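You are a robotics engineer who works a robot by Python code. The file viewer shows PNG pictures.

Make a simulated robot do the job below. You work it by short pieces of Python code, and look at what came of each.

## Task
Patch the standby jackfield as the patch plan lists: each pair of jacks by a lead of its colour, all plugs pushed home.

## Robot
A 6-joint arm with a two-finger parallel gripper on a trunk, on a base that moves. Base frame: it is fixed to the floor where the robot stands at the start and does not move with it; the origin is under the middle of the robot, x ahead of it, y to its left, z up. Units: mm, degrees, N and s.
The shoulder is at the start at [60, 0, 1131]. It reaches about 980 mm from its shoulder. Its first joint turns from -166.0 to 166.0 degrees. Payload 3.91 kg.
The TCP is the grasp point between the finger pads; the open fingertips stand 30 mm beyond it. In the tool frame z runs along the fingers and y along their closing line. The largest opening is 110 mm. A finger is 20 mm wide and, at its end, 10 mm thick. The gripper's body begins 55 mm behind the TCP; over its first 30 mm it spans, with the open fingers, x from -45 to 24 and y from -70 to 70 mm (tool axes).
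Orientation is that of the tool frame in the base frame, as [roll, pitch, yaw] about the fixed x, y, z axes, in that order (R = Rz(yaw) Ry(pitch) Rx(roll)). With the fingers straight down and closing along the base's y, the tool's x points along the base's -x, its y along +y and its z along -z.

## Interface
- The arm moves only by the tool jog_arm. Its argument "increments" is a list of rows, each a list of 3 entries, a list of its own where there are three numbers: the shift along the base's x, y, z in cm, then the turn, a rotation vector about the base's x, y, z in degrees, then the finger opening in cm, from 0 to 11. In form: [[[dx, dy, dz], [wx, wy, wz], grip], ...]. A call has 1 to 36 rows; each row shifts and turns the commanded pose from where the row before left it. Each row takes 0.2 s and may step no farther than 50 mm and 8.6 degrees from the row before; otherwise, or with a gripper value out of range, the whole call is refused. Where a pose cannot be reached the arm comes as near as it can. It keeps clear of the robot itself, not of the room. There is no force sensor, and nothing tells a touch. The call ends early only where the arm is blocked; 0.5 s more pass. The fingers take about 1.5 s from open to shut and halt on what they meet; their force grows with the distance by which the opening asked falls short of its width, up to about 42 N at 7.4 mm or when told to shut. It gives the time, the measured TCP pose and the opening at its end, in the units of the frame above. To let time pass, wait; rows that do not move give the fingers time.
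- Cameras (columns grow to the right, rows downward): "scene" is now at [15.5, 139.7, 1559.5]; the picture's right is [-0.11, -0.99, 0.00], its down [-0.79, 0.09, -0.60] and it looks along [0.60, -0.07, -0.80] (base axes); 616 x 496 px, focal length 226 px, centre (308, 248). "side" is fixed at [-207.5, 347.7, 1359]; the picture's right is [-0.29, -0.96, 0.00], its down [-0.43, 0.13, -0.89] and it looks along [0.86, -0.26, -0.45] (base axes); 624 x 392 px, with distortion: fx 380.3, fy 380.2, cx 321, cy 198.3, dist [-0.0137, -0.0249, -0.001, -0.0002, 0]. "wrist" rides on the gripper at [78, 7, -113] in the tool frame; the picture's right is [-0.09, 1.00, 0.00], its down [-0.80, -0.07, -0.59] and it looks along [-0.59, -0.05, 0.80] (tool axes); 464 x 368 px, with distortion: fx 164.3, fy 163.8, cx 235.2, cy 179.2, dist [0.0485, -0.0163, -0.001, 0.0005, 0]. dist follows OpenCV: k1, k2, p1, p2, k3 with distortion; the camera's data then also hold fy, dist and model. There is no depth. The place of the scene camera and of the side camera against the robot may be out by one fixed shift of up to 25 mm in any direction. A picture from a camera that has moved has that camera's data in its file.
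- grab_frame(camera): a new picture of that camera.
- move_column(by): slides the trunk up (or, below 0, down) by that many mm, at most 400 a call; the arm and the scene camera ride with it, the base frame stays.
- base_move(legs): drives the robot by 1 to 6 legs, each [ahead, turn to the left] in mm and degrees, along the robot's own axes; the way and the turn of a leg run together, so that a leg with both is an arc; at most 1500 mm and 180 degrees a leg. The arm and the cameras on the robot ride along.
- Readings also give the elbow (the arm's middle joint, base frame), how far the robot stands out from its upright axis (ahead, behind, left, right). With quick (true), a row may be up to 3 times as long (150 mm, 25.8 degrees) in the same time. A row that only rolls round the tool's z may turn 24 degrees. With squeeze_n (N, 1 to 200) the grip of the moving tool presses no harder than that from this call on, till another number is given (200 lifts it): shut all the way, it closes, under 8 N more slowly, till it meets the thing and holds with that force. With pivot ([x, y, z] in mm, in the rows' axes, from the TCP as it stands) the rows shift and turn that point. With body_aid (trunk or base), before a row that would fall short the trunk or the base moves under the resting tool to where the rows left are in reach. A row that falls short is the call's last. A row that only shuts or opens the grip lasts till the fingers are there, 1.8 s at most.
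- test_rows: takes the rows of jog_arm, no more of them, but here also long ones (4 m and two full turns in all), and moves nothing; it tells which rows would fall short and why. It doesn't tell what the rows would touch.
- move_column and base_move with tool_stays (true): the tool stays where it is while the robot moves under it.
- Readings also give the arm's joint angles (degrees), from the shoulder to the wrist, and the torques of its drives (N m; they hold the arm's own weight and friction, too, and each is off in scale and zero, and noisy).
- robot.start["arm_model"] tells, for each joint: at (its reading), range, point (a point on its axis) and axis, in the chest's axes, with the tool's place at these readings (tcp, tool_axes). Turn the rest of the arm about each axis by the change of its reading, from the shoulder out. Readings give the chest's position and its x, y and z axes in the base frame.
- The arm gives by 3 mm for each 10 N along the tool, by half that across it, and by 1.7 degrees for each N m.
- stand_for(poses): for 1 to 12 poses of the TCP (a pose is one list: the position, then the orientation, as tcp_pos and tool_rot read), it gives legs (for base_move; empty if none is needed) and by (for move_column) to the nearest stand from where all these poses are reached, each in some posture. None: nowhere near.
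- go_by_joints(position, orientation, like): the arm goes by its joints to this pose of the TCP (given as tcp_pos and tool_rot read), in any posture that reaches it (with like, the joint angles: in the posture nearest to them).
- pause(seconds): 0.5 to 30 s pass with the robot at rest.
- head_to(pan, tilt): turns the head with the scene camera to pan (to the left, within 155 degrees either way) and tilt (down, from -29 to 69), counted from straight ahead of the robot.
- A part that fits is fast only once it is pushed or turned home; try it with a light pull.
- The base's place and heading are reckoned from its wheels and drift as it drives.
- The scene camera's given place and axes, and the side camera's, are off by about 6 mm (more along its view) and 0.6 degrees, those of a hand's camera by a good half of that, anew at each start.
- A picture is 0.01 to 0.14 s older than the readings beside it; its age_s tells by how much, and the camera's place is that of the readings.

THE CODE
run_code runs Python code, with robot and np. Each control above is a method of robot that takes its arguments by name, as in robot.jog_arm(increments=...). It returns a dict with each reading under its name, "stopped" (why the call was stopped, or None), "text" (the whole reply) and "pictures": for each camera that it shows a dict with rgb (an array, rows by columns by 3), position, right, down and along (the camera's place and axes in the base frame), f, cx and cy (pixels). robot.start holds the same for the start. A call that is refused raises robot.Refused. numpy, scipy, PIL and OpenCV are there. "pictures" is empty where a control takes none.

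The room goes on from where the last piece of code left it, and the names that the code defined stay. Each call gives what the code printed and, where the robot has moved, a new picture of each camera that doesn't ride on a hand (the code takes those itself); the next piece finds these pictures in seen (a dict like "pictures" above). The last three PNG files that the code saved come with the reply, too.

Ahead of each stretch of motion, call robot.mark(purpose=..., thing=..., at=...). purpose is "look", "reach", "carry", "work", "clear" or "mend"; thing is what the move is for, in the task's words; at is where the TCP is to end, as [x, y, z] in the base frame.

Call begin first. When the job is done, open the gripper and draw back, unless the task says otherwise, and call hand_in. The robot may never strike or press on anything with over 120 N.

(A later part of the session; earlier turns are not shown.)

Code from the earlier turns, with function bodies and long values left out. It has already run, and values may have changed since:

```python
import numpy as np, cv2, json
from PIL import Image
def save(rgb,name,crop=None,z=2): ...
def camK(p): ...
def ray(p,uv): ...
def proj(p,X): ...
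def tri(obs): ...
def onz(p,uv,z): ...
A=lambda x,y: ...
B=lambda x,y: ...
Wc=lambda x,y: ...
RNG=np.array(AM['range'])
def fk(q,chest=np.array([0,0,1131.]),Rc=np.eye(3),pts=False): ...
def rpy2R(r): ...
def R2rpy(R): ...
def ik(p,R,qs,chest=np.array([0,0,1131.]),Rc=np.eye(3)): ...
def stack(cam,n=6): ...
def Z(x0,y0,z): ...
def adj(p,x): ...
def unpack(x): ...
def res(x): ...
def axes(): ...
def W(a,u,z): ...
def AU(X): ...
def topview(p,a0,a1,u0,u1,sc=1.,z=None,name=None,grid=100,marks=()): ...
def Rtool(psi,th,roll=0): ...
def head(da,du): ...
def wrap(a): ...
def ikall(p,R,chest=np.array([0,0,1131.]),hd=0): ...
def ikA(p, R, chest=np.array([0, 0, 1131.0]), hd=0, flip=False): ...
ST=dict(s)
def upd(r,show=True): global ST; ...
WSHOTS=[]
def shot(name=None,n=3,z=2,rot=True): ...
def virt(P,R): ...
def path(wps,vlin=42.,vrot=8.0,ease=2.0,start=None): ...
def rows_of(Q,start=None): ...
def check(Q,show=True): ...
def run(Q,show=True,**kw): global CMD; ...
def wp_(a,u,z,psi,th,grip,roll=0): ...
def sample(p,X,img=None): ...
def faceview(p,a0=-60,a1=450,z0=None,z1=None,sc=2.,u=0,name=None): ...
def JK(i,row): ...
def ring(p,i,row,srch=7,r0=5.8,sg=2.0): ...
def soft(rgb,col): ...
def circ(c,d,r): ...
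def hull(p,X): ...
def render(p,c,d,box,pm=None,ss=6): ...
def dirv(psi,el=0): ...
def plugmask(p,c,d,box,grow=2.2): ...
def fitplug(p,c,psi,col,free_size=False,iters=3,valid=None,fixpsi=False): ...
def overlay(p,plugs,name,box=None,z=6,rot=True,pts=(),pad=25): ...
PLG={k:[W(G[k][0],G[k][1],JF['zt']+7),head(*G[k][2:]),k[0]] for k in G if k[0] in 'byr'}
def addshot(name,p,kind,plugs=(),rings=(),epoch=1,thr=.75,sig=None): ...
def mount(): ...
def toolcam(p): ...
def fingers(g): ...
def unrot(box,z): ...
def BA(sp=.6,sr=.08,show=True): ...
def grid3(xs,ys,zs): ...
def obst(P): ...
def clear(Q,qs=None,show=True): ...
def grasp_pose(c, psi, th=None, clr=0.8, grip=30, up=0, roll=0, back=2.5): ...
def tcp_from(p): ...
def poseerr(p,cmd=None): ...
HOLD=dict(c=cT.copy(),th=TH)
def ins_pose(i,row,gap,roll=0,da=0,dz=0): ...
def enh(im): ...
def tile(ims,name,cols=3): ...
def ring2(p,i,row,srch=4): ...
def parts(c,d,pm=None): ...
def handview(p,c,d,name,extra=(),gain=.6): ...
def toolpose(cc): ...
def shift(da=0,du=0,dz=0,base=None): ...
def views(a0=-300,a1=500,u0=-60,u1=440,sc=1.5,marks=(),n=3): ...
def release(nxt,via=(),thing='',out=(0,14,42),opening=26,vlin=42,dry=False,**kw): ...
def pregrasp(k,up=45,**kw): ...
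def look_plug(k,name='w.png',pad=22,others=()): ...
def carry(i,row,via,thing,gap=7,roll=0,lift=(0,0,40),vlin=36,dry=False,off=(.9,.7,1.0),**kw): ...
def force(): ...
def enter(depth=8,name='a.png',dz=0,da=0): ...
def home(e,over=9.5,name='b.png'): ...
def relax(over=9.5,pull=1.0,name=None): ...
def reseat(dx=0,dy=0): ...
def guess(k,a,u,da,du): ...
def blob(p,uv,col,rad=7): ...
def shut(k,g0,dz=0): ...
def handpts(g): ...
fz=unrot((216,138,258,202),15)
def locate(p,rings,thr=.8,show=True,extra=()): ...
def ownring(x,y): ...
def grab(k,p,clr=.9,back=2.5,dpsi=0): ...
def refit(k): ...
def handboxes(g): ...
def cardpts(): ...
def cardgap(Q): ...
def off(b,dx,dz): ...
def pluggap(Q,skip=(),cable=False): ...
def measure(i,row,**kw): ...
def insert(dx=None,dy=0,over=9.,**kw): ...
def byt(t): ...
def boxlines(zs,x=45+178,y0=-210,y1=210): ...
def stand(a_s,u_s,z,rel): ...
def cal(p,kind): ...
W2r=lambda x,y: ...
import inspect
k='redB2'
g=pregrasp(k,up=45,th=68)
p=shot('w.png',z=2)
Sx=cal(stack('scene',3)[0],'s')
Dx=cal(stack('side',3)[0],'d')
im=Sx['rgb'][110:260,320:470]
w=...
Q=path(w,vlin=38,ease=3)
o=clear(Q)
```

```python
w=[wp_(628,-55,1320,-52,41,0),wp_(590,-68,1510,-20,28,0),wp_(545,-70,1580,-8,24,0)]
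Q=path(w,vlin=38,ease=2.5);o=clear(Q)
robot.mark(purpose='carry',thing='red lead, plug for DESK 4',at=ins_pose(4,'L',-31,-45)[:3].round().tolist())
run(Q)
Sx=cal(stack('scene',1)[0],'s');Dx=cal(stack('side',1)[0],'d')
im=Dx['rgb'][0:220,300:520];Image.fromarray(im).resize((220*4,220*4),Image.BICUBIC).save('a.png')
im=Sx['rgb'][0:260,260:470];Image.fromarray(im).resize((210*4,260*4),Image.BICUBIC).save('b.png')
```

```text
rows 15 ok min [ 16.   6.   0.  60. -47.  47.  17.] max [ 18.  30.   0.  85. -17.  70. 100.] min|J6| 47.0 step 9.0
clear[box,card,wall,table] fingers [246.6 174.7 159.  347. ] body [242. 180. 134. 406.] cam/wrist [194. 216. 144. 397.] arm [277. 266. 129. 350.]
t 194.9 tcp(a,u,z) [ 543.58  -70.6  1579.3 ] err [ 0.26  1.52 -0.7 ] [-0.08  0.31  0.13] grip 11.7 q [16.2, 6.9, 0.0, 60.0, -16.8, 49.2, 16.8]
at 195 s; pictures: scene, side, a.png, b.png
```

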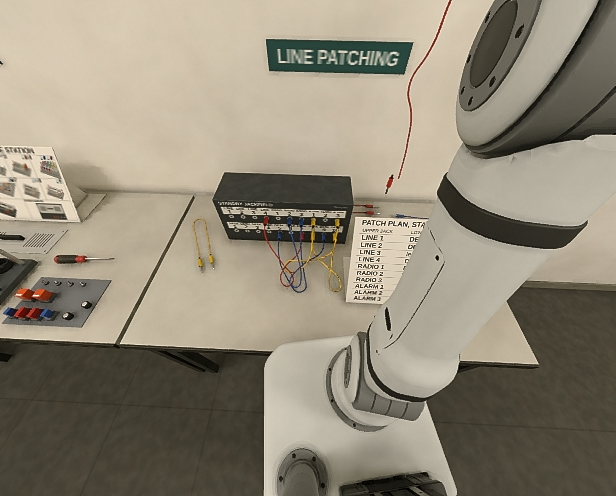

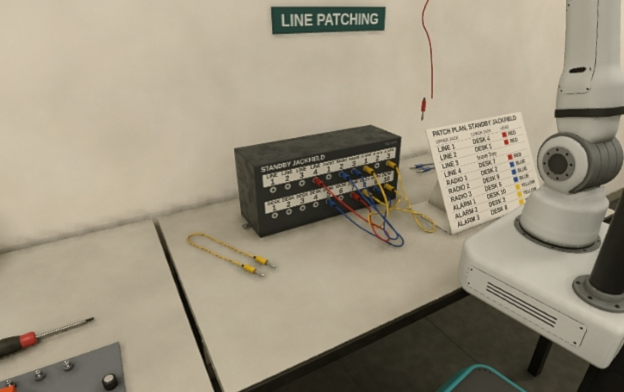

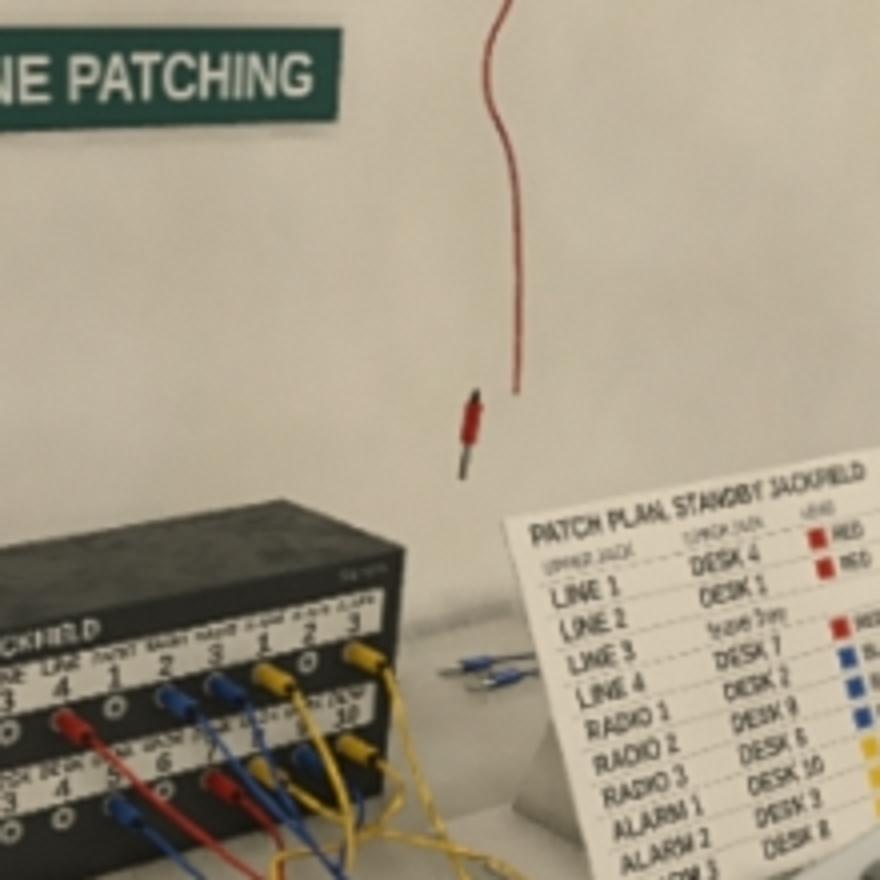

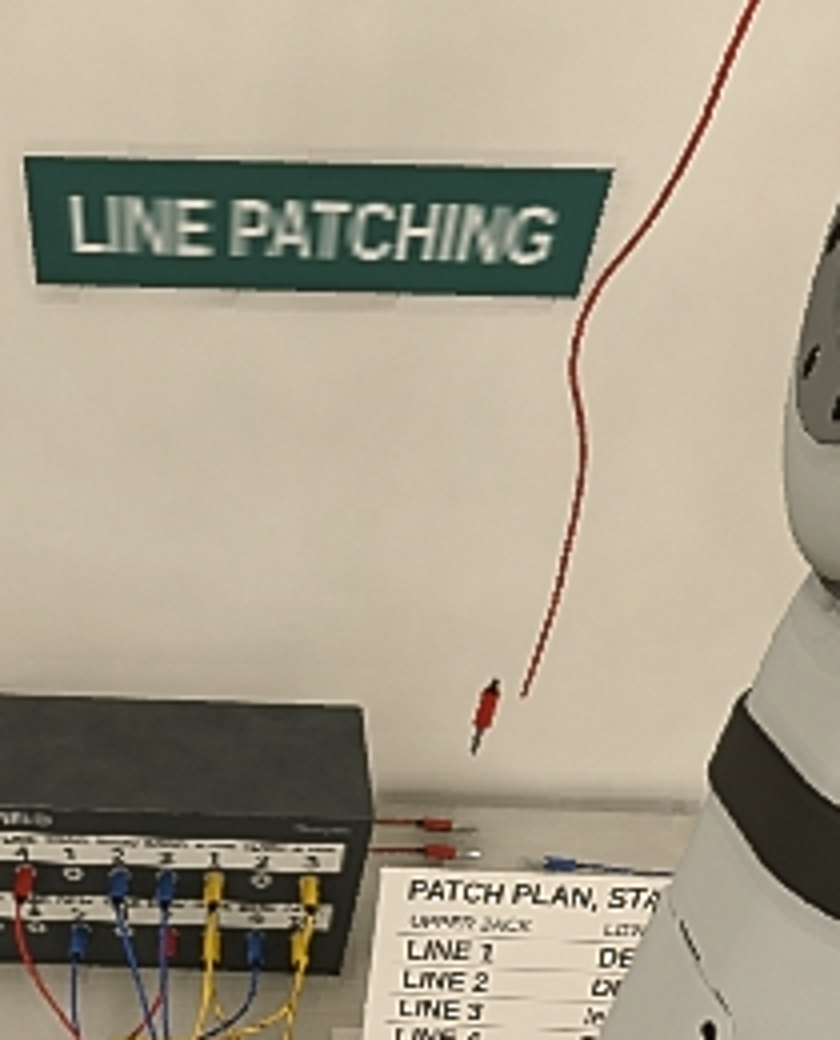

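```python
def tri(pa,ua,pb,ub):
    A=[];b=[]
    for p,uv in((pa,ua),(pb,ub)):
        K,d,R,c=camK(p);x=cv2.undistortPoints(np.array([[uv]],float),K,d)[0,0];v=R.T@np.r_[x,1];v/=np.linalg.norm(v);M=np.eye(3)-np.outer(v,v);A.append(M);b.append(M@c)
    return np.linalg.solve(sum(A),sum(b))
print('tip',AU(tri(Sx,(260+474/4,752/4),Dx,(300+463/4,478/4))))
import time
ims=[]
for j in range(4):
    f=robot.grab_frame(camera='side');pp=f['pictures']['side'];ims.append(pp['rgb'][0:150,385:475]);print(f.get('t'),pp.get('age_s'));time.sleep(.3)
Image.fromarray(np.hstack(ims)).resize((360*4,600),Image.BICUBIC).save('a.png')
```

```text
tip [ 516.51  -40.31 1029.62]
None 0.096
None 0.121
None 0.113
None 0.104
at 199 s; pictures: a.png
```

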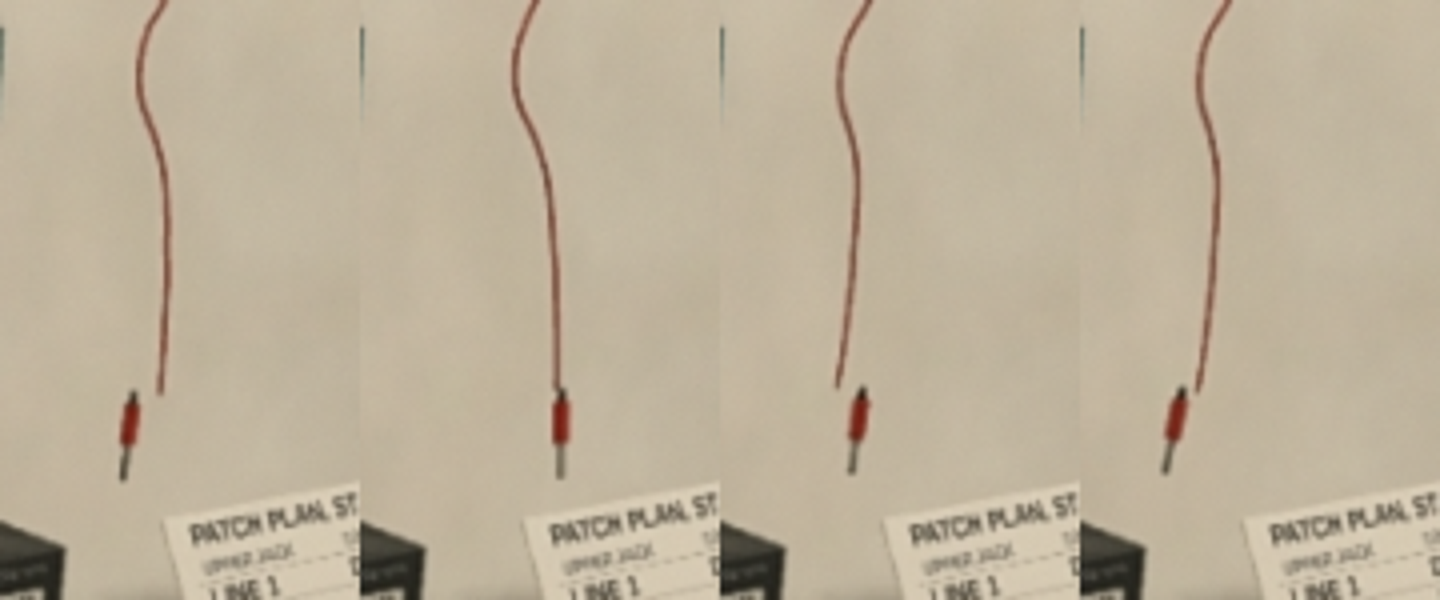

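```python
for roll in(-40,-45,-50):
    q=ins_pose(4,'L',-31-9,roll);q2=ins_pose(4,'L',7,roll);print(roll,pluggap([q,q2]).round(1),pluggap([q,q2],cable=True).round(1));clear([q])
    qo=q.copy();qo[6]=26;print(pluggap([qo]).round(1));clear([qo])
tgt=shift(0,-.5,.3,base=ins_pose(4,'L',9,-45));pre=shift(-6,20,14,base=tgt)
wA=[wp_(430,-68,1590,2,24,0),wp_(200,-20,1590,22,24,0),wp_(0,120,1530,43,26,0),wp_(-103,243,1395,54,31,0),wp_(-110,255,1320,55,35,0),wp_(-92,250,1265,53,40,0),wp_(10,225,1150,43,52,0,-6),wp_(62,165,1000,25,63,0,-26),pre,tgt]
Q=path(wA,vlin=36,ease=3);o=clear(Q);print(pluggap(Q).min(),pluggap(Q,cable=True).min());print(check(Q,False)[::3].round());print(AU(tgt[:3]))
```

```text
-40 [ 8.1 22.1] [8.6 6.6]
rows 1 ok min [-37.  57.   0.  87. -51.  62.  73.] max [-37.  57.   0.  87. -51.  62.  73.] min|J6| 62.0 step 0
clear[box,card,wall,table] fingers [ -4.2 326.2 257.8  48.6] body [ -5. 306. 257.  74.] cam/wrist [ 21. 344. 283. 112.] arm [ 34. 267. 295. 165.]
[5.9]
rows 1 ok min [-37.  57.   0.  87. -51.  62.  73.] max [-37.  57.   0.  87. -51.  62.  73.] min|J6| 62.0 step 0
clear[box,card,wall,table] fingers [ -4.2 315.6 257.8  40.2] body [ -5. 306. 257.  74.] cam/wrist [ 21. 344. 283. 112.] arm [ 34. 267. 295. 165.]
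-45 [12.3 24.7] [13.  10.5]
rows 1 ok min [-38.  59.   0.  84. -51.  67.  72.] max [-38.  59.   0.  84. -51.  67.  72.] min|J6| 67.0 step 0
clear[box,card,wall,table] fingers [ -4.2 327.6 257.8  48.3] body [ -5. 313. 257.  66.] cam/wrist [ 21. 351. 283. 105.] arm [ 33. 265. 295. 152.]
[10.9]
rows 1 ok min [-38.  59.   0.  84. -51.  67.  72.] max [-38.  59.   0.  84. -51.  67.  72.] min|J6| 67.0 step 0
clear[box,card,wall,table] fingers [ -4.2 317.4 257.8  39.1] body [ -5. 313. 257.  66.] cam/wrist [ 21. 351. 283. 105.] arm [ 33. 265. 295. 152.]
-50 [17.1 28. ] [17.8 14.2]
rows 1 ok min [-39.  62.   0.  81. -52.  72.  71.] max [-39.  62.   0.  81. -52.  72.  71.] min|J6| 72.0 step 0
clear[box,card,wall,table] fingers [ -4.2 329.  257.8  48. ] body [ -5. 321. 257.  59.] cam/wrist [ 21. 357. 283.  97.] arm [ 33. 263. 295. 138.]
[15.5]
rows 1 ok min [-39.  62.   0.  81. -52.  72.  71.] max [-39.  62.   0.  81. -52.  72.  71.] min|J6| 72.0 step 0
clear[box,card,wall,table] fingers [ -4.2 319.4 257.8  38.1] body [ -5. 321. 257.  59.] cam/wrist [ 21. 357. 283.  97.] arm [ 33. 263. 295. 138.]
rows 44 ok min [-64.   3.   0.  60. -51.  33.  17.] max [ 16.  56.   0. 119. -17.  67.  79.] min|J6| 33.0 step 6.0
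clear[box,card,wall,table] fingers [ 44.3 305.5 158.1  48.6] body [ 44. 304. 209.  67.] cam/wrist [ 69. 350. 261. 105.] arm [ 81. 281. 307. 153.]
25.37879526175393 2.30385375311299
[[ 16.   7.   0.  60. -17.  49.  17.]
 [  7.   6.   0.  60. -18.  51.  18.]
 [ -4.   5.   0.  61. -21.  51.  21.]
 [-16.   6.   0.  60. -23.  52.  23.]
 [-27.   6.   0.  61. -25.  52.  25.]
 [-38.   4.   0.  67. -28.  50.  29.]
 [-48.   3.   0.  73. -32.  47.  35.]
 [-58.   3.   0.  82. -38.  44.  45.]
 [-63.   4.   0.  92. -45.  39.  55.]
 [-63.   6.   0. 103. -46.  34.  62.]
 [-59.   4.   0. 114. -46.  34.  65.]
 [-55.  10.   0. 119. -49.  39.  72.]
 [-52.  26.   0. 113. -50.  50.  78.]
 [-47.  44.   0. 101. -48.  63.  79.]
 [-42.  55.   0.  92. -50.  66.  77.]]
[109.97  64.8  858.19]
at 199 s; pictures: none, as the robot has not moved
```

```python
robot.mark(purpose='carry',thing='red lead, plug for DESK 4',at=ins_pose(4,'L',-31,-45)[:3].round().tolist())
Q=path(wA[:3]+[wp_(-88,225,1430,52,30,0),wp_(-110,252,1350,55,34,0)],vlin=36,ease=3);o=clear(Q)
run(Q)
Sx=cal(stack('scene',1)[0],'s');Dx=cal(stack('side',1)[0],'d')
```

```text
rows 28 ok min [-63.   3.   0.  60. -44.  37.  17.] max [ 16.   7.   0.  94. -17.  53.  56.] min|J6| 37.0 step 4.0
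clear[box,card,wall,table] fingers [411.4 547.1 158.1 544.7] body [450. 544. 209. 581.] cam/wrist [488. 482. 261. 542.] arm [451. 307. 307. 591.]
t 205.6 tcp(a,u,z) [-111.06  251.16 1350.9 ] err [0.58 1.22 0.9 ] [ 0. -0. -0.] grip 11.7 q [-63.2, 5.0, 0.0, 93.9, -43.3, 37.5, 55.0]
at 206 s; pictures: scene, side
```

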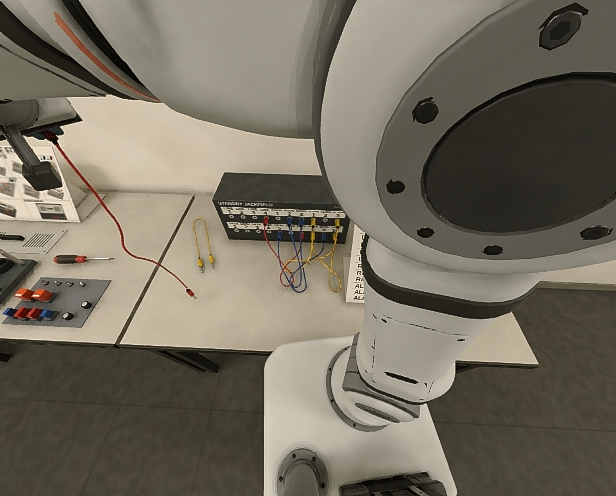

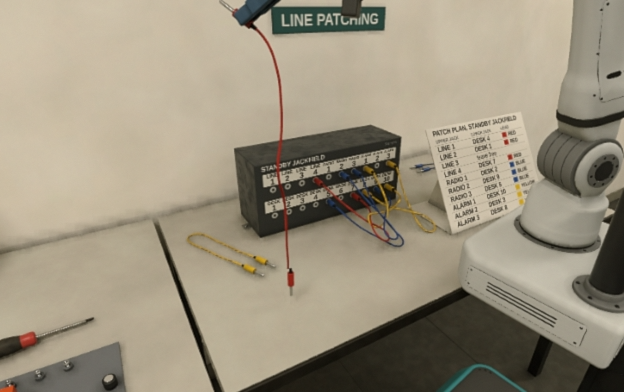

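```python
tgt=shift(0,-.5,.3,base=ins_pose(4,'L',10,-45));pre=shift(-12,18,12,base=tgt)
Q=path([wp_(-105,252,1312,55,36,0),wp_(-76,247,1260,52,41,0),wp_(10,222,1150,42,52,0,-6),wp_(55,160,1000,24,63,0,-27),pre,tgt],vlin=34,ease=2.5);o=clear(Q);print(pluggap(Q).min(),pluggap(Q,cable=True).min())
robot.mark(purpose='carry',thing='red lead, plug for DESK 4',at=ins_pose(4,'L',-31,-45)[:3].round().tolist())
r=run(Q);HOLD.update(i=4,row='L',thing='red lead, plug for DESK 4')
e,ax,p=measure(4,'L',name='a.png');save(p['rgb'][::-1,::-1],'w.png')
```

```text
rows 20 ok min [-63.   4.   0.  92. -51.  34.  56.] max [-42.  56.   0. 118. -44.  67.  79.] min|J6| 34.0 step 6.0
clear[box,card,wall,table] fingers [ 45.3 309.2 307.3  48.6] body [ 45. 303. 307.  67.] cam/wrist [ 70. 350. 332. 105.] arm [ 82. 281. 344. 153.]
26.013163974131707 9.249125729335208
t 210.3 tcp(a,u,z) [110.13  62.33 858.1 ] err [ 3.42  0.63 -0.09] [-0.19  0.08 -0.26] grip 11.7 q [-41.5, 55.9, 0.0, 91.4, -50.4, 66.1, 76.7]
tip-jack [-0.56  8.04 -0.04] axis [ 0.17 -0.19] rings ['L6'] hand-cmd(a,u,z) [-0.72 -1.57 -0.15] tq [-0.58, -18.33, -0.49, -3.08, -0.53, 0.47, -0.1]
at 210 s; pictures: scene, side, a.png, w.png
```

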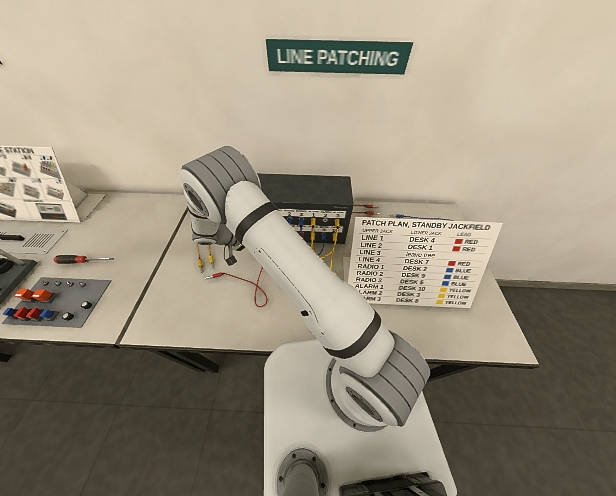

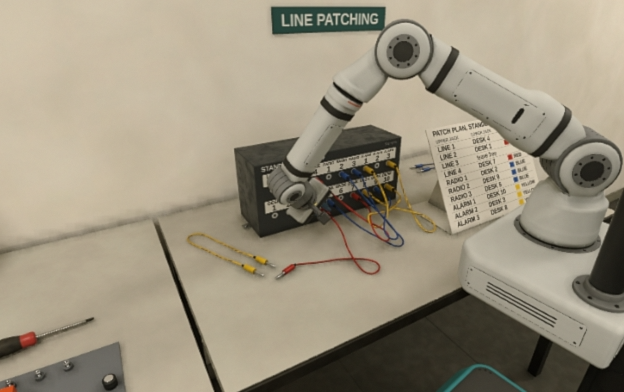

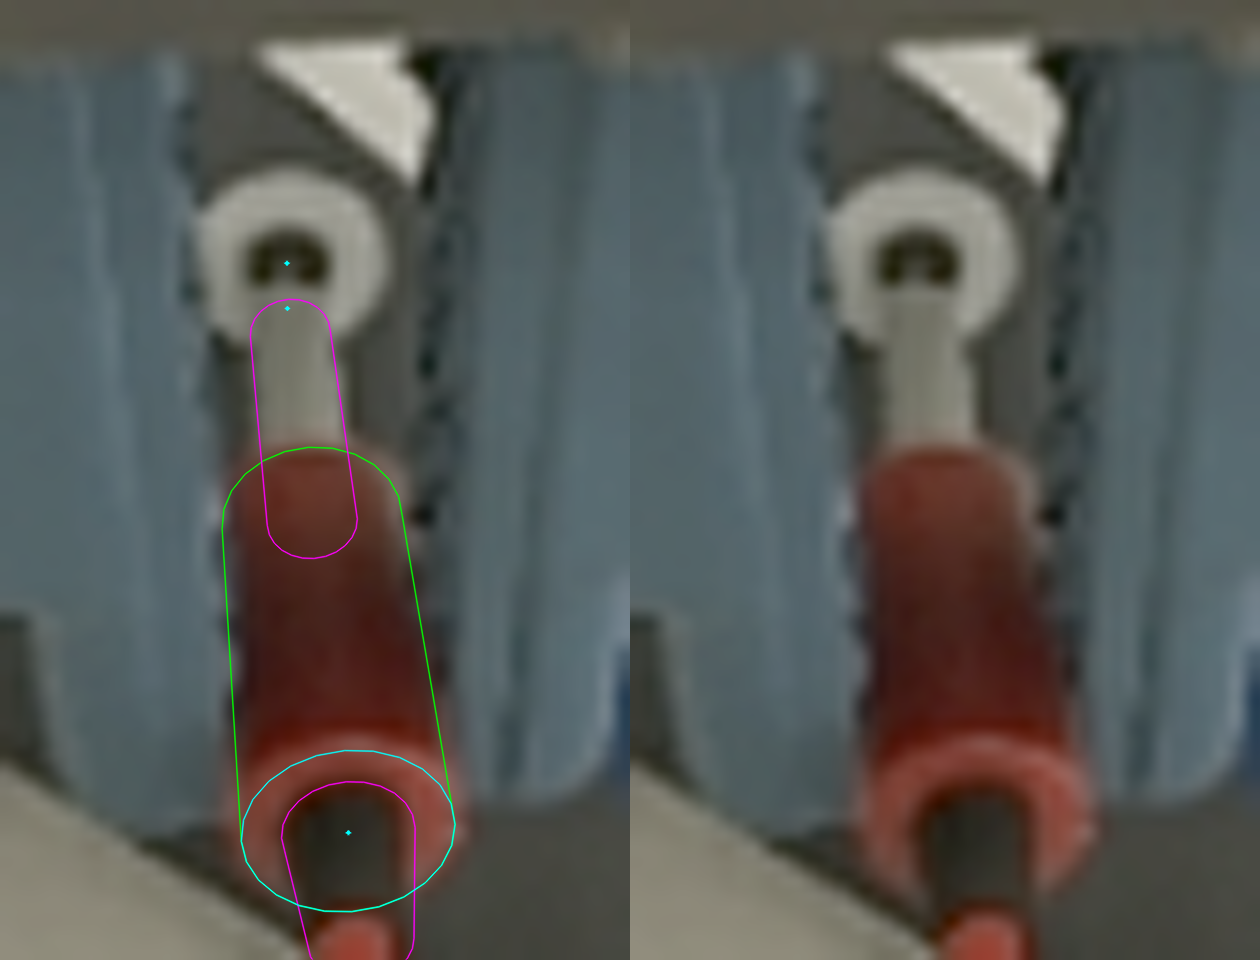

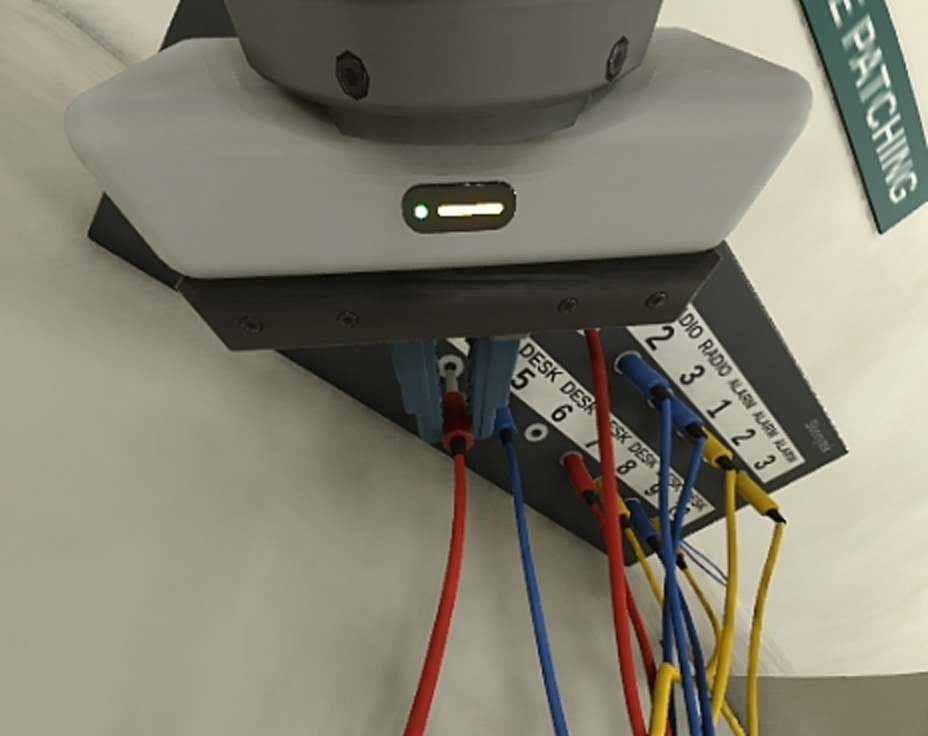

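```python
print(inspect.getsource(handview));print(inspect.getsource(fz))
print([(j,round(s['t']),AU(s['tcp']).round().tolist()) for j,s in enumerate(WSHOTS) if s['grip']<14 and 58<AU(s['tcp'])[1]<70])
def zoomv(p,z=14):
    im=p['rgb'][::-1,::-1][168:232,212:242].astype(np.float32)
    return cv2.resize(im,None,fx=z,fy=z,interpolation=cv2.INTER_CUBIC).clip(0,255).astype(np.uint8)
idx=[j for j,s in enumerate(WSHOTS) if s['grip']<14 and 58<AU(s['tcp'])[1]<70]
ts=[];sel=[]
for j in idx:
    if all(abs(WSHOTS[j]['t']-t)>1 for t in ts): ts.append(WSHOTS[j]['t']);sel.append(j)
pg=shot(n=8)
Image.fromarray(np.hstack([zoomv(HOLD['p']),zoomv(pg)]+[zoomv(WSHOTS[j]) for j in sel[-3:-1]])).save('a.png');print(sel)
```

```text
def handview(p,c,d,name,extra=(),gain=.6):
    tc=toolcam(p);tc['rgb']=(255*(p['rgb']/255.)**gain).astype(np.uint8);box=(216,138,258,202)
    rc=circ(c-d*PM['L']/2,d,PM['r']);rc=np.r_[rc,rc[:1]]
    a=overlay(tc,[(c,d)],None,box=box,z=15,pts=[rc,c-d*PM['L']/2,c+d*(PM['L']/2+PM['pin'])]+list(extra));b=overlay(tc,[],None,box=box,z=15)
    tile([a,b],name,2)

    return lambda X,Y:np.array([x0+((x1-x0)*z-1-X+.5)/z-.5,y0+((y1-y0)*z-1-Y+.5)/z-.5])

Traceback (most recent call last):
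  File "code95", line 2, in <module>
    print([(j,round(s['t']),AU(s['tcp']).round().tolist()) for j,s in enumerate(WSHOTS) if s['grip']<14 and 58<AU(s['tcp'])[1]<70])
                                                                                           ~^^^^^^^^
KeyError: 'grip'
at 210 s; pictures: none, as the robot has not moved
```

```python
def zoomv(p,z=14):
    im=(255*(p['rgb'][138:202,222:252][::-1,::-1]/255.)**.7).astype(np.float32)
    return cv2.resize(im,None,fx=z,fy=z,interpolation=cv2.INTER_CUBIC).clip(0,255).astype(np.uint8)
idx=[j for j,s in enumerate(WSHOTS) if s.get('grip',99)<14 and s['t']>100]
ts=[];sel=[]
for j in idx:
    if all(abs(WSHOTS[j]['t']-t)>.3 for t in ts): ts.append(WSHOTS[j]['t']);sel.append(j)
print([(j,round(WSHOTS[j]['t']),AU(WSHOTS[j]['tcp']).round().tolist()) for j in sel])
pg=shot(n=8)
Image.fromarray(np.hstack([zoomv(HOLD['p']),zoomv(WSHOTS[sel[-2]]),zoomv(pg)])).save('a.png')
```

```text
[(49, 101, [132.0, 21.0, 943.0]), (50, 102, [132.0, 21.0, 943.0]), (52, 108, [-145.0, 371.0, 812.0]), (53, 114, [346.0, 57.0, 865.0]), (55, 115, [346.0, 43.0, 865.0]), (56, 116, [345.0, 21.0, 866.0]), (57, 118, [346.0, 20.0, 864.0]), (59, 125, [108.0, 252.0, 811.0]), (60, 129, [220.0, 58.0, 941.0]), (62, 130, [219.0, 47.0, 943.0]), (63, 132, [219.0, 21.0, 943.0]), (64, 132, [219.0, 22.0, 942.0]), (67, 140, [389.0, 202.0, 811.0]), (68, 146, [374.0, 63.0, 934.0]), (71, 148, [375.0, 48.0, 935.0]), (72, 149, [374.0, 26.0, 935.0]), (73, 150, [375.0, 26.0, 935.0]), (75, 158, [358.0, 315.0, 812.0]), (76, 163, [303.0, 58.0, 942.0]), (78, 165, [303.0, 46.0, 944.0]), (79, 166, [304.0, 21.0, 942.0]), (80, 167, [303.0, 21.0, 942.0]), (87, 188, [600.0, -83.0, 812.0]), (88, 192, [641.0, -65.0, 1149.0]), (89, 210, [110.0, 62.0, 858.0])]
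at 210 s; pictures: a.png
```

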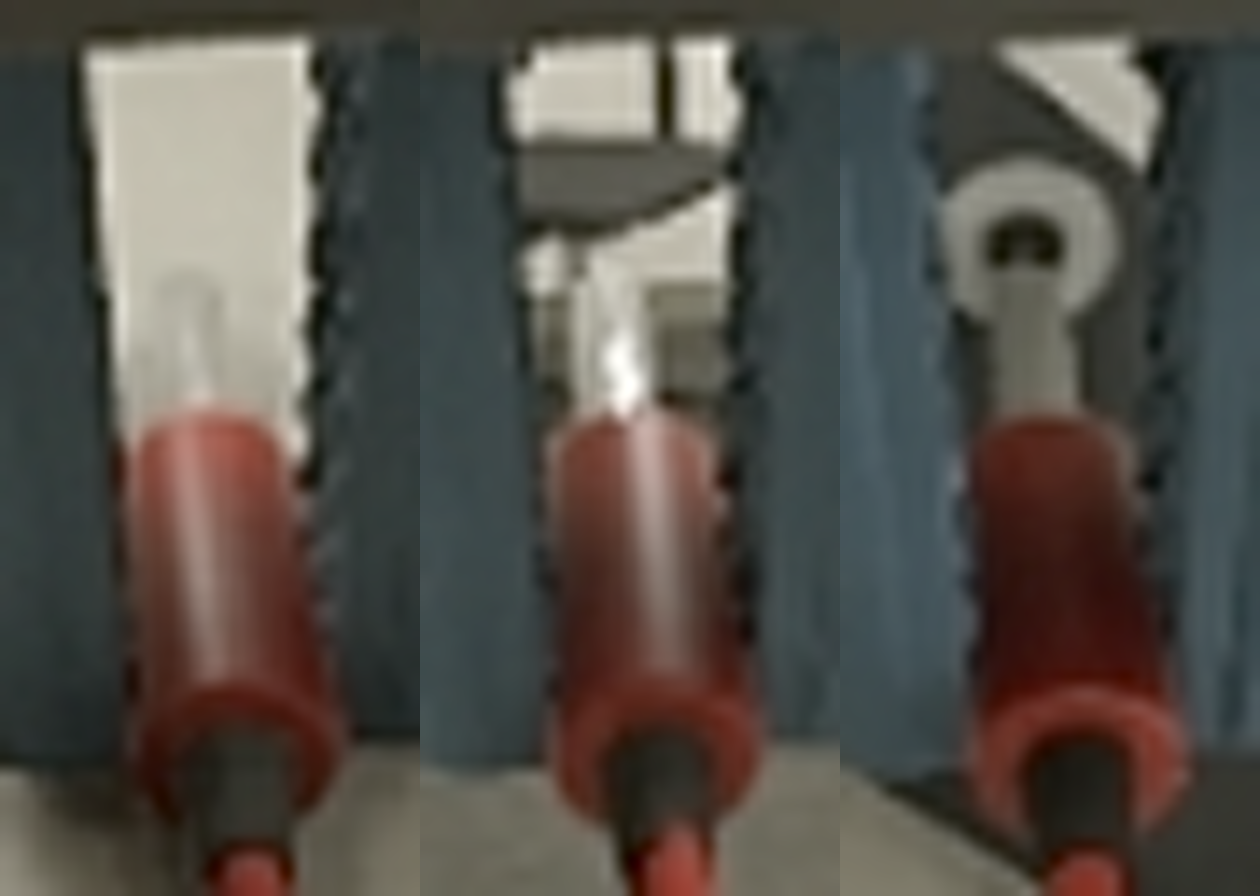

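```python
ownring(289,260)
ok=insert(0,22,over=8.5)
if ok: e,ax,p=measure(4,'L',name='a.png',show=False)
```

```text
correct 0.5086093801298688 0.3330283668518632 gap 5.13671823567017
tip-jack [ 0.67 -7.99  0.12] axis [ 0.16 -0.52] rings ['L6'] hand-cmd(a,u,z) [-0.03 -1.54  0.16] tq [0.25, -19.3, -0.29, -3.62, -1.13, 0.52, 0.03]
tip-jack [  0.89 -33.01  -0.33] axis [ 0.75 -0.91] rings ['L6'] hand-cmd(a,u,z) [-0.44  4.13  0.08] tq [6.7, -22.25, -0.31, -7.95, -4.29, -0.15, -0.01]
lag 6.0
tip-jack [  1.75 -33.84  -0.5 ] axis [ 0.09 -0.4 ] rings ['L6'] hand-cmd(a,u,z) [ 1.17 -4.31 -0.56] tq [-1.84, -20.12, -0.29, -3.2, -0.24, 0.98, 0.07]
moved on pull [ 0.86 -0.84 -0.17]
at 214 s; pictures: scene, side, w.png, a.png
```

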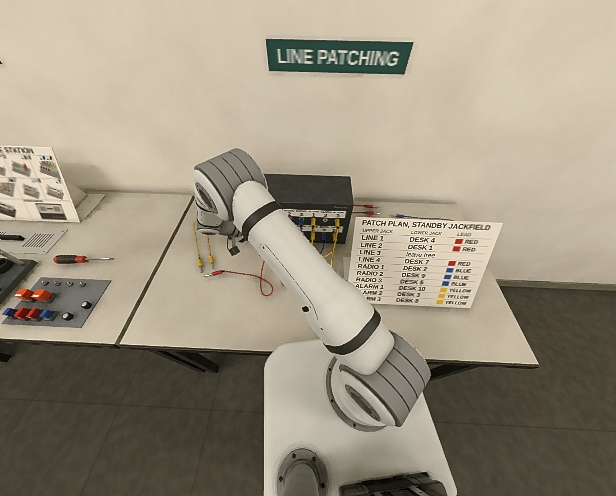

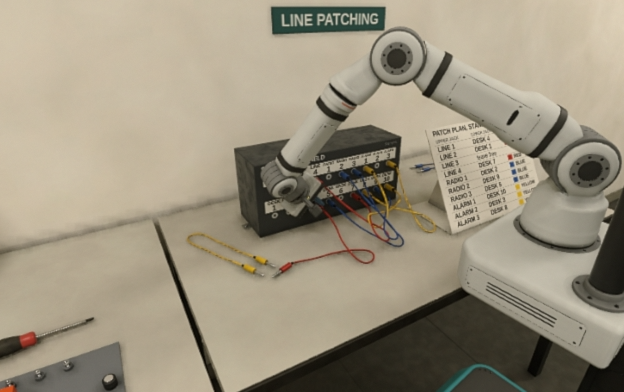

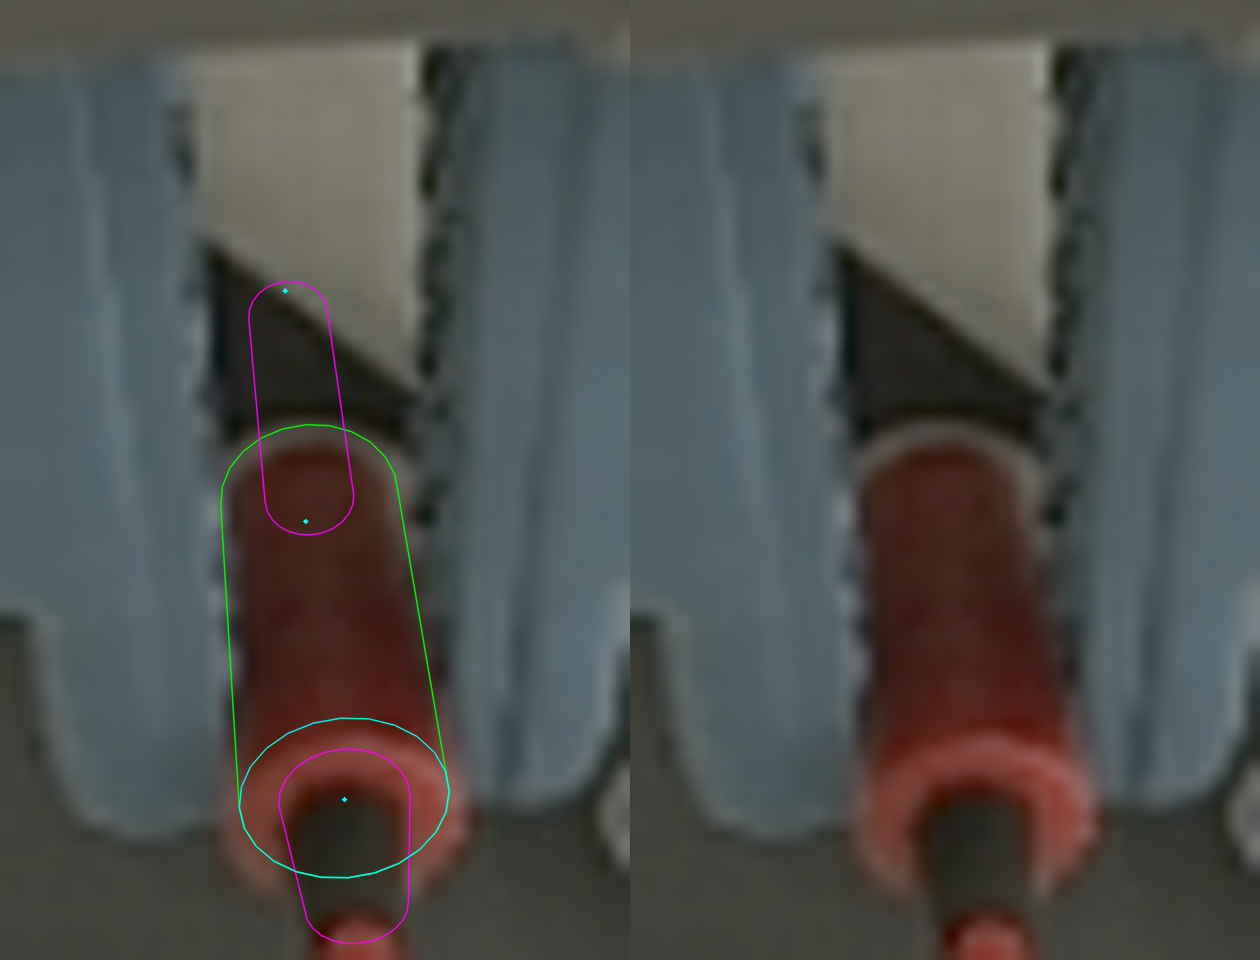

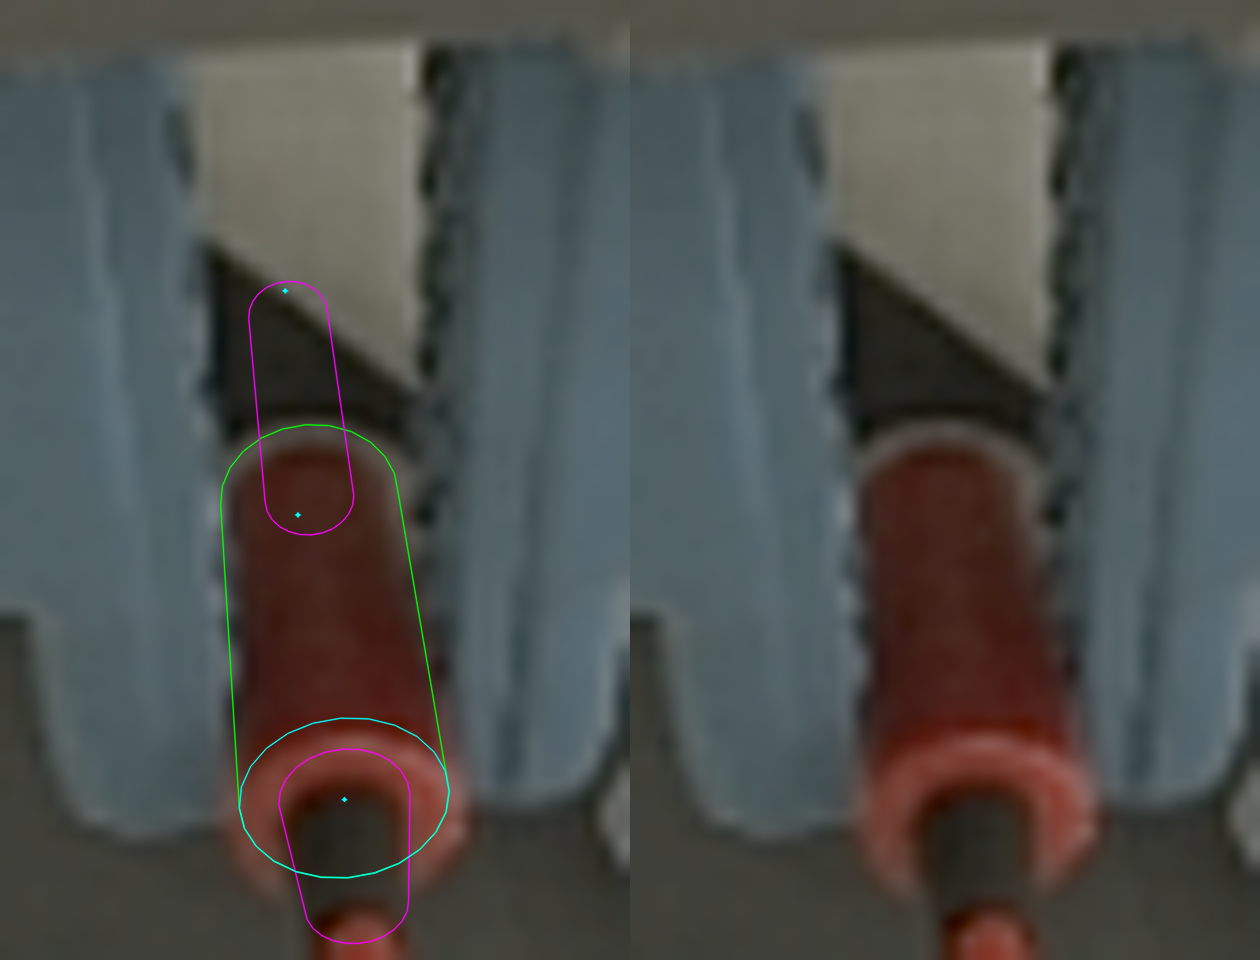

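```python
Sx,Dx=views(a0=-280,a1=320,u0=-120,u1=380,sc=2)
for k in('yelL1','yelL2'): refit(k)
for k in('yelL1','yelL2'):
  for th in (68,72):
    g=pregrasp(k,up=0,th=th);print(k,th,AU(g[:3]),g[3]);clear([g])
    g[3]+=360;clear([g])
print(ST['joint angles'],RNG)
```

```text
[array([-122.67,  121.76,  786.64]), array([-122.88,  123.6 ,  786.64])]
[array([-85.24, 104.39, 786.64]), array([-85.91, 105.09, 786.64])]
yelL1 68 [-126.91  113.29  812.6 ] -143.13390748919065
rows 1 BAD min [-42.  79.   0.  37.  10.  84. 205.] max [-42.  79.   0.  37.  10.  84. 205.] min|J6| 84.0 step 0
rows 1 BAD min [-42.  79.   0.  37.  10.  84. 205.] max [-42.  79.   0.  37.  10.  84. 205.] min|J6| 84.0 step 0
yelL1 72 [-126.79  113.56  812.66] -143.13390748919065
rows 1 BAD min [-43.  75.   0.  44.   9.  77. 205.] max [-43.  75.   0.  44.   9.  77. 205.] min|J6| 77.0 step 0
rows 1 BAD min [-43.  75.   0.  44.   9.  77. 205.] max [-43.  75.   0.  44.   9.  77. 205.] min|J6| 77.0 step 0
yelL2 68 [-89.71  95.35 812.6 ] -143.13390748919065
rows 1 BAD min [-39.  75.   0.  46.   9.  79. 201.] max [-39.  75.   0.  46.   9.  79. 201.] min|J6| 79.0 step 0
rows 1 BAD min [-39.  75.   0.  46.   9.  79. 201.] max [-39.  75.   0.  46.   9.  79. 201.] min|J6| 79.0 step 0
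yelL2 72 [-89.59  95.62 812.66] -143.13390748919065
rows 1 BAD min [-40.  72.   0.  52.   8.  73. 202.] max [-40.  72.   0.  52.   8.  73. 202.] min|J6| 73.0 step 0
rows 1 BAD min [-40.  72.   0.  52.   8.  73. 202.] max [-40.  72.   0.  52.   8.  73. 202.] min|J6| 73.0 step 0
[-38.7, 58.0, 0.0, 86.1, -51.1, 66.6, 72.9] [[-164.  164.]
 [ -84.  118.]
 [   0.    0.]
 [   2.  147.]
 [-164.  164.]
 [-115.  115.]
 [-172.  172.]]
at 214 s; pictures: a.png, b.png
```

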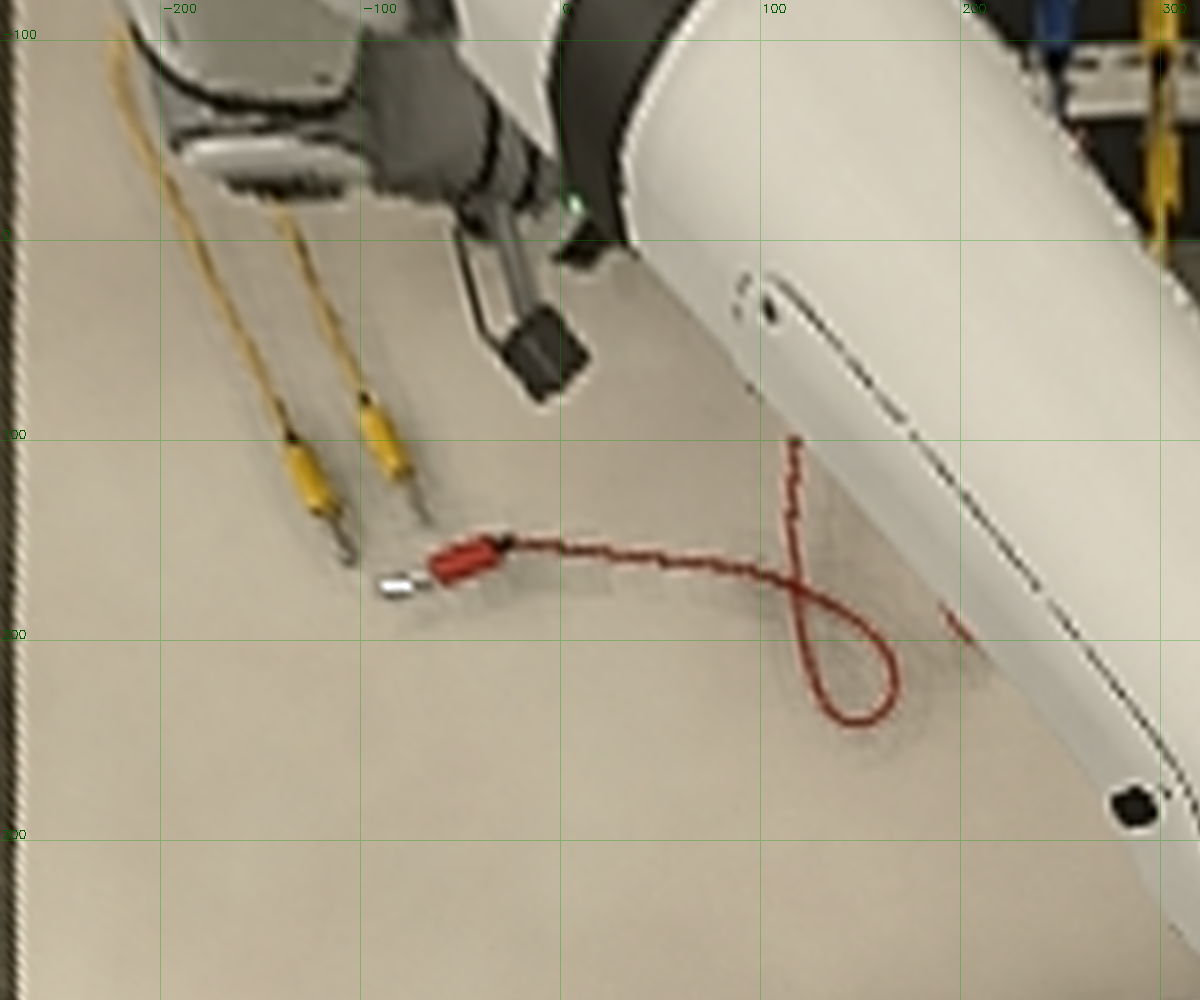

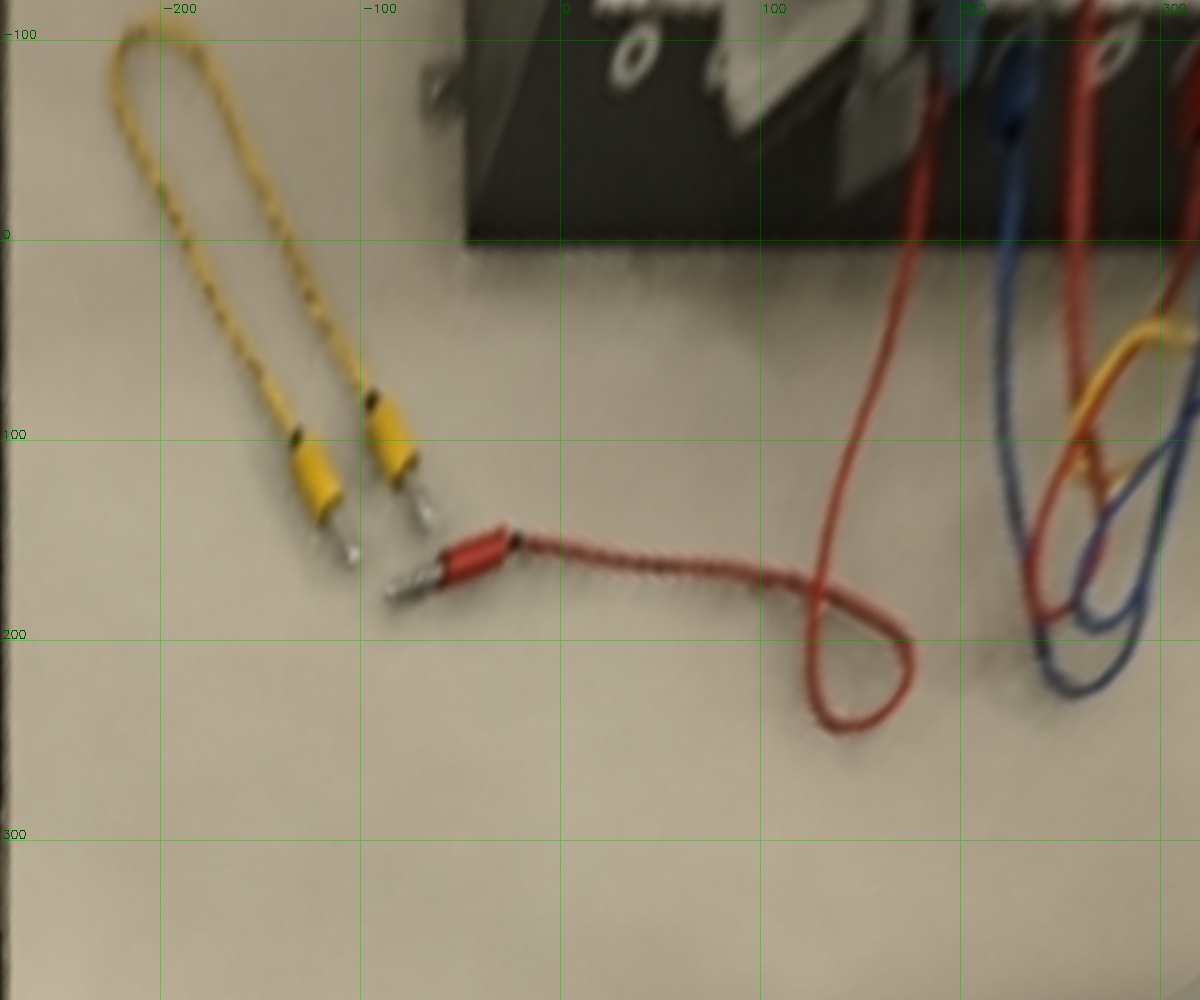

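```python
k='yelL2';PLG[k][1]=-143.1+360-0;PLG['yelL1'][1]=216.9
g=pregrasp(k,up=45,th=68)
via=[wp_(20,110,925,50,68,28,-24),wp_(-55,135,935,115,68,30,-3),wp_(-85,118,905,180,68,30,0)]
Q=release(g,via,dry=True,out=(-28,16,30));print(pluggap(Q).round(),pluggap(Q,cable=True).round())
qs=check(Q,False)
if qs is not None:
    print(qs[::4].round())
    print(robot.test_rows(increments=rows_of(Q[:36]))['text'])
```

```text
rows 30 ok min [ -47.   35.    0.   48.  -60.   12. -158.] max [-36.  70.   0. 111.  33.  82.  73.] min|J6| 12.0 step 34.0
clear[box,card,wall,table] fingers [ 12.6 314.4 274.6  45.8] body [ 12. 314. 274.  74.] cam/wrist [-25. 313. 214. 113.] arm [ 36. 249. 227. 160.]
[  5.  15.  33.  46.  59.  70.  81.  91. 103. 114. 119. 123. 129. 125.
 114. 106. 103. 103. 102. 103. 111. 122. 136. 152. 153. 156. 161. 163.
 162. 162.] [ 13.  19.  32.  41.  51.  61.  71.  82.  95. 107. 115. 121. 119. 112.
 106. 103. 103. 103. 103. 107. 116. 129. 146. 150. 154. 158. 163. 162.
 163. 163.]
[[ -40.   57.    0.   86.  -51.   68.   73.]
 [ -47.   45.    0.   99.  -53.   52.   70.]
 [ -45.   36.    0.  110.  -59.   24.   56.]
 [ -40.   35.    0.  108.   13.   14.  -41.]
 [ -37.   41.    0.   96.   33.   35.  -89.]
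 [ -36.   49.    0.   81.   28.   54. -112.]
 [ -38.   59.    0.   65.   19.   70. -134.]
 [ -39.   70.    0.   49.   10.   81. -157.]]
every row is in reach
at 214 s; pictures: scene, side
```

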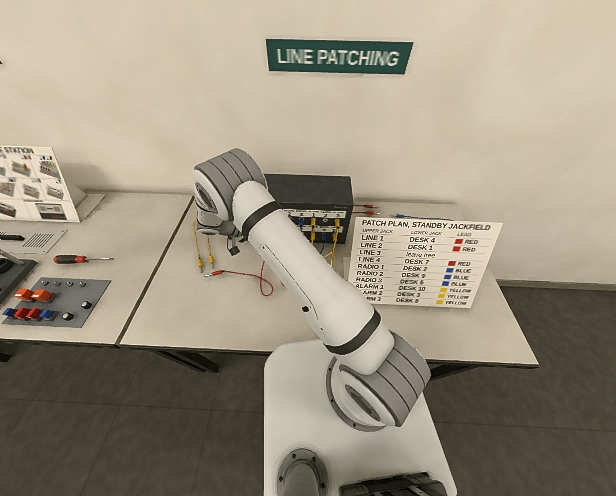

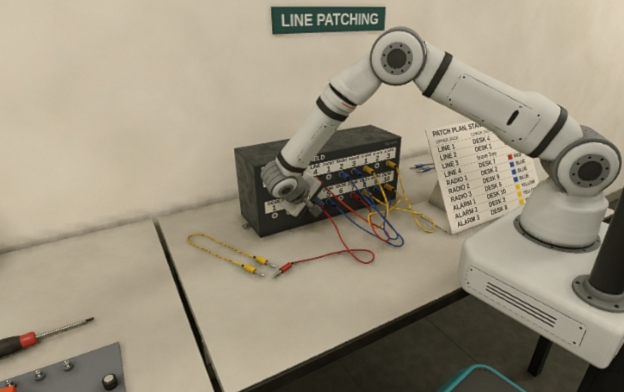

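```python
clear([g],qs=np.array([[-39,70,0,49,10,81,-157.]]));clear([pregrasp(k,up=0,th=68)],qs=np.array([[-39,75,0,46,9,79,-159.]]))
via=[wp_(10,120,925,48,72,28,-26),wp_(-85,165,935,112,80,30,-3),wp_(-125,150,915,175,75,30,0),wp_(-108,112,880,208,70,30,0)]
Q=release(g,via,dry=True,out=(-28,16,30))
qs=check(Q,False)
print([int(clear([q],qs=[j],show=False)[1:,0].min()) for q,j in zip(Q,qs)])
print(qs[::4].round())
```

```text
clear[box,card,wall,table] fingers [ 53.3 483.3 311.7  45.8] body [ 21. 465. 278. 119.] cam/wrist [ 32. 490. 214. 134.] arm [ 31. 248. 225. 206.]
clear[box,card,wall,table] fingers [ 53.3 487.8 311.7   0.8] body [ 21. 469. 278.  74.] cam/wrist [ 31. 494. 214.  89.] arm [ 14. 240. 224. 160.]
rows 30 ok min [ -48.   37.    0.   48.  -51.   26. -158.] max [-39.  70.   0. 105.  16.  82.  73.] min|J6| 26.0 step 17.0
clear[box,card,wall,table] fingers [ 12.5 314.3 274.5  45.8] body [ 12. 314. 274.  74.] cam/wrist [ 32. 356. 214. 113.] arm [ 36. 249. 227. 160.]
[11, 23, 48, 65, 78, 88, 96, 103, 105, 106, 107, 109, 111, 112, 108, 104, 103, 104, 87, 71, 56, 42, 35, 33, 34, 40, 49, 42, 26, 20]
[[ -40.   57.    0.   86.  -51.   68.   73.]
 [ -47.   45.    0.   97.  -50.   54.   68.]
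 [ -48.   38.    0.  105.  -44.   31.   43.]
 [ -46.   38.    0.  100.   -4.   29.  -21.]
 [ -45.   43.    0.   89.   11.   41.  -64.]
 [ -44.   50.    0.   77.   16.   53.  -98.]
 [ -43.   58.    0.   65.   15.   66. -128.]
 [ -40.   69.    0.   49.   10.   81. -156.]]
at 214 s; pictures: none, as the robot has not moved
```

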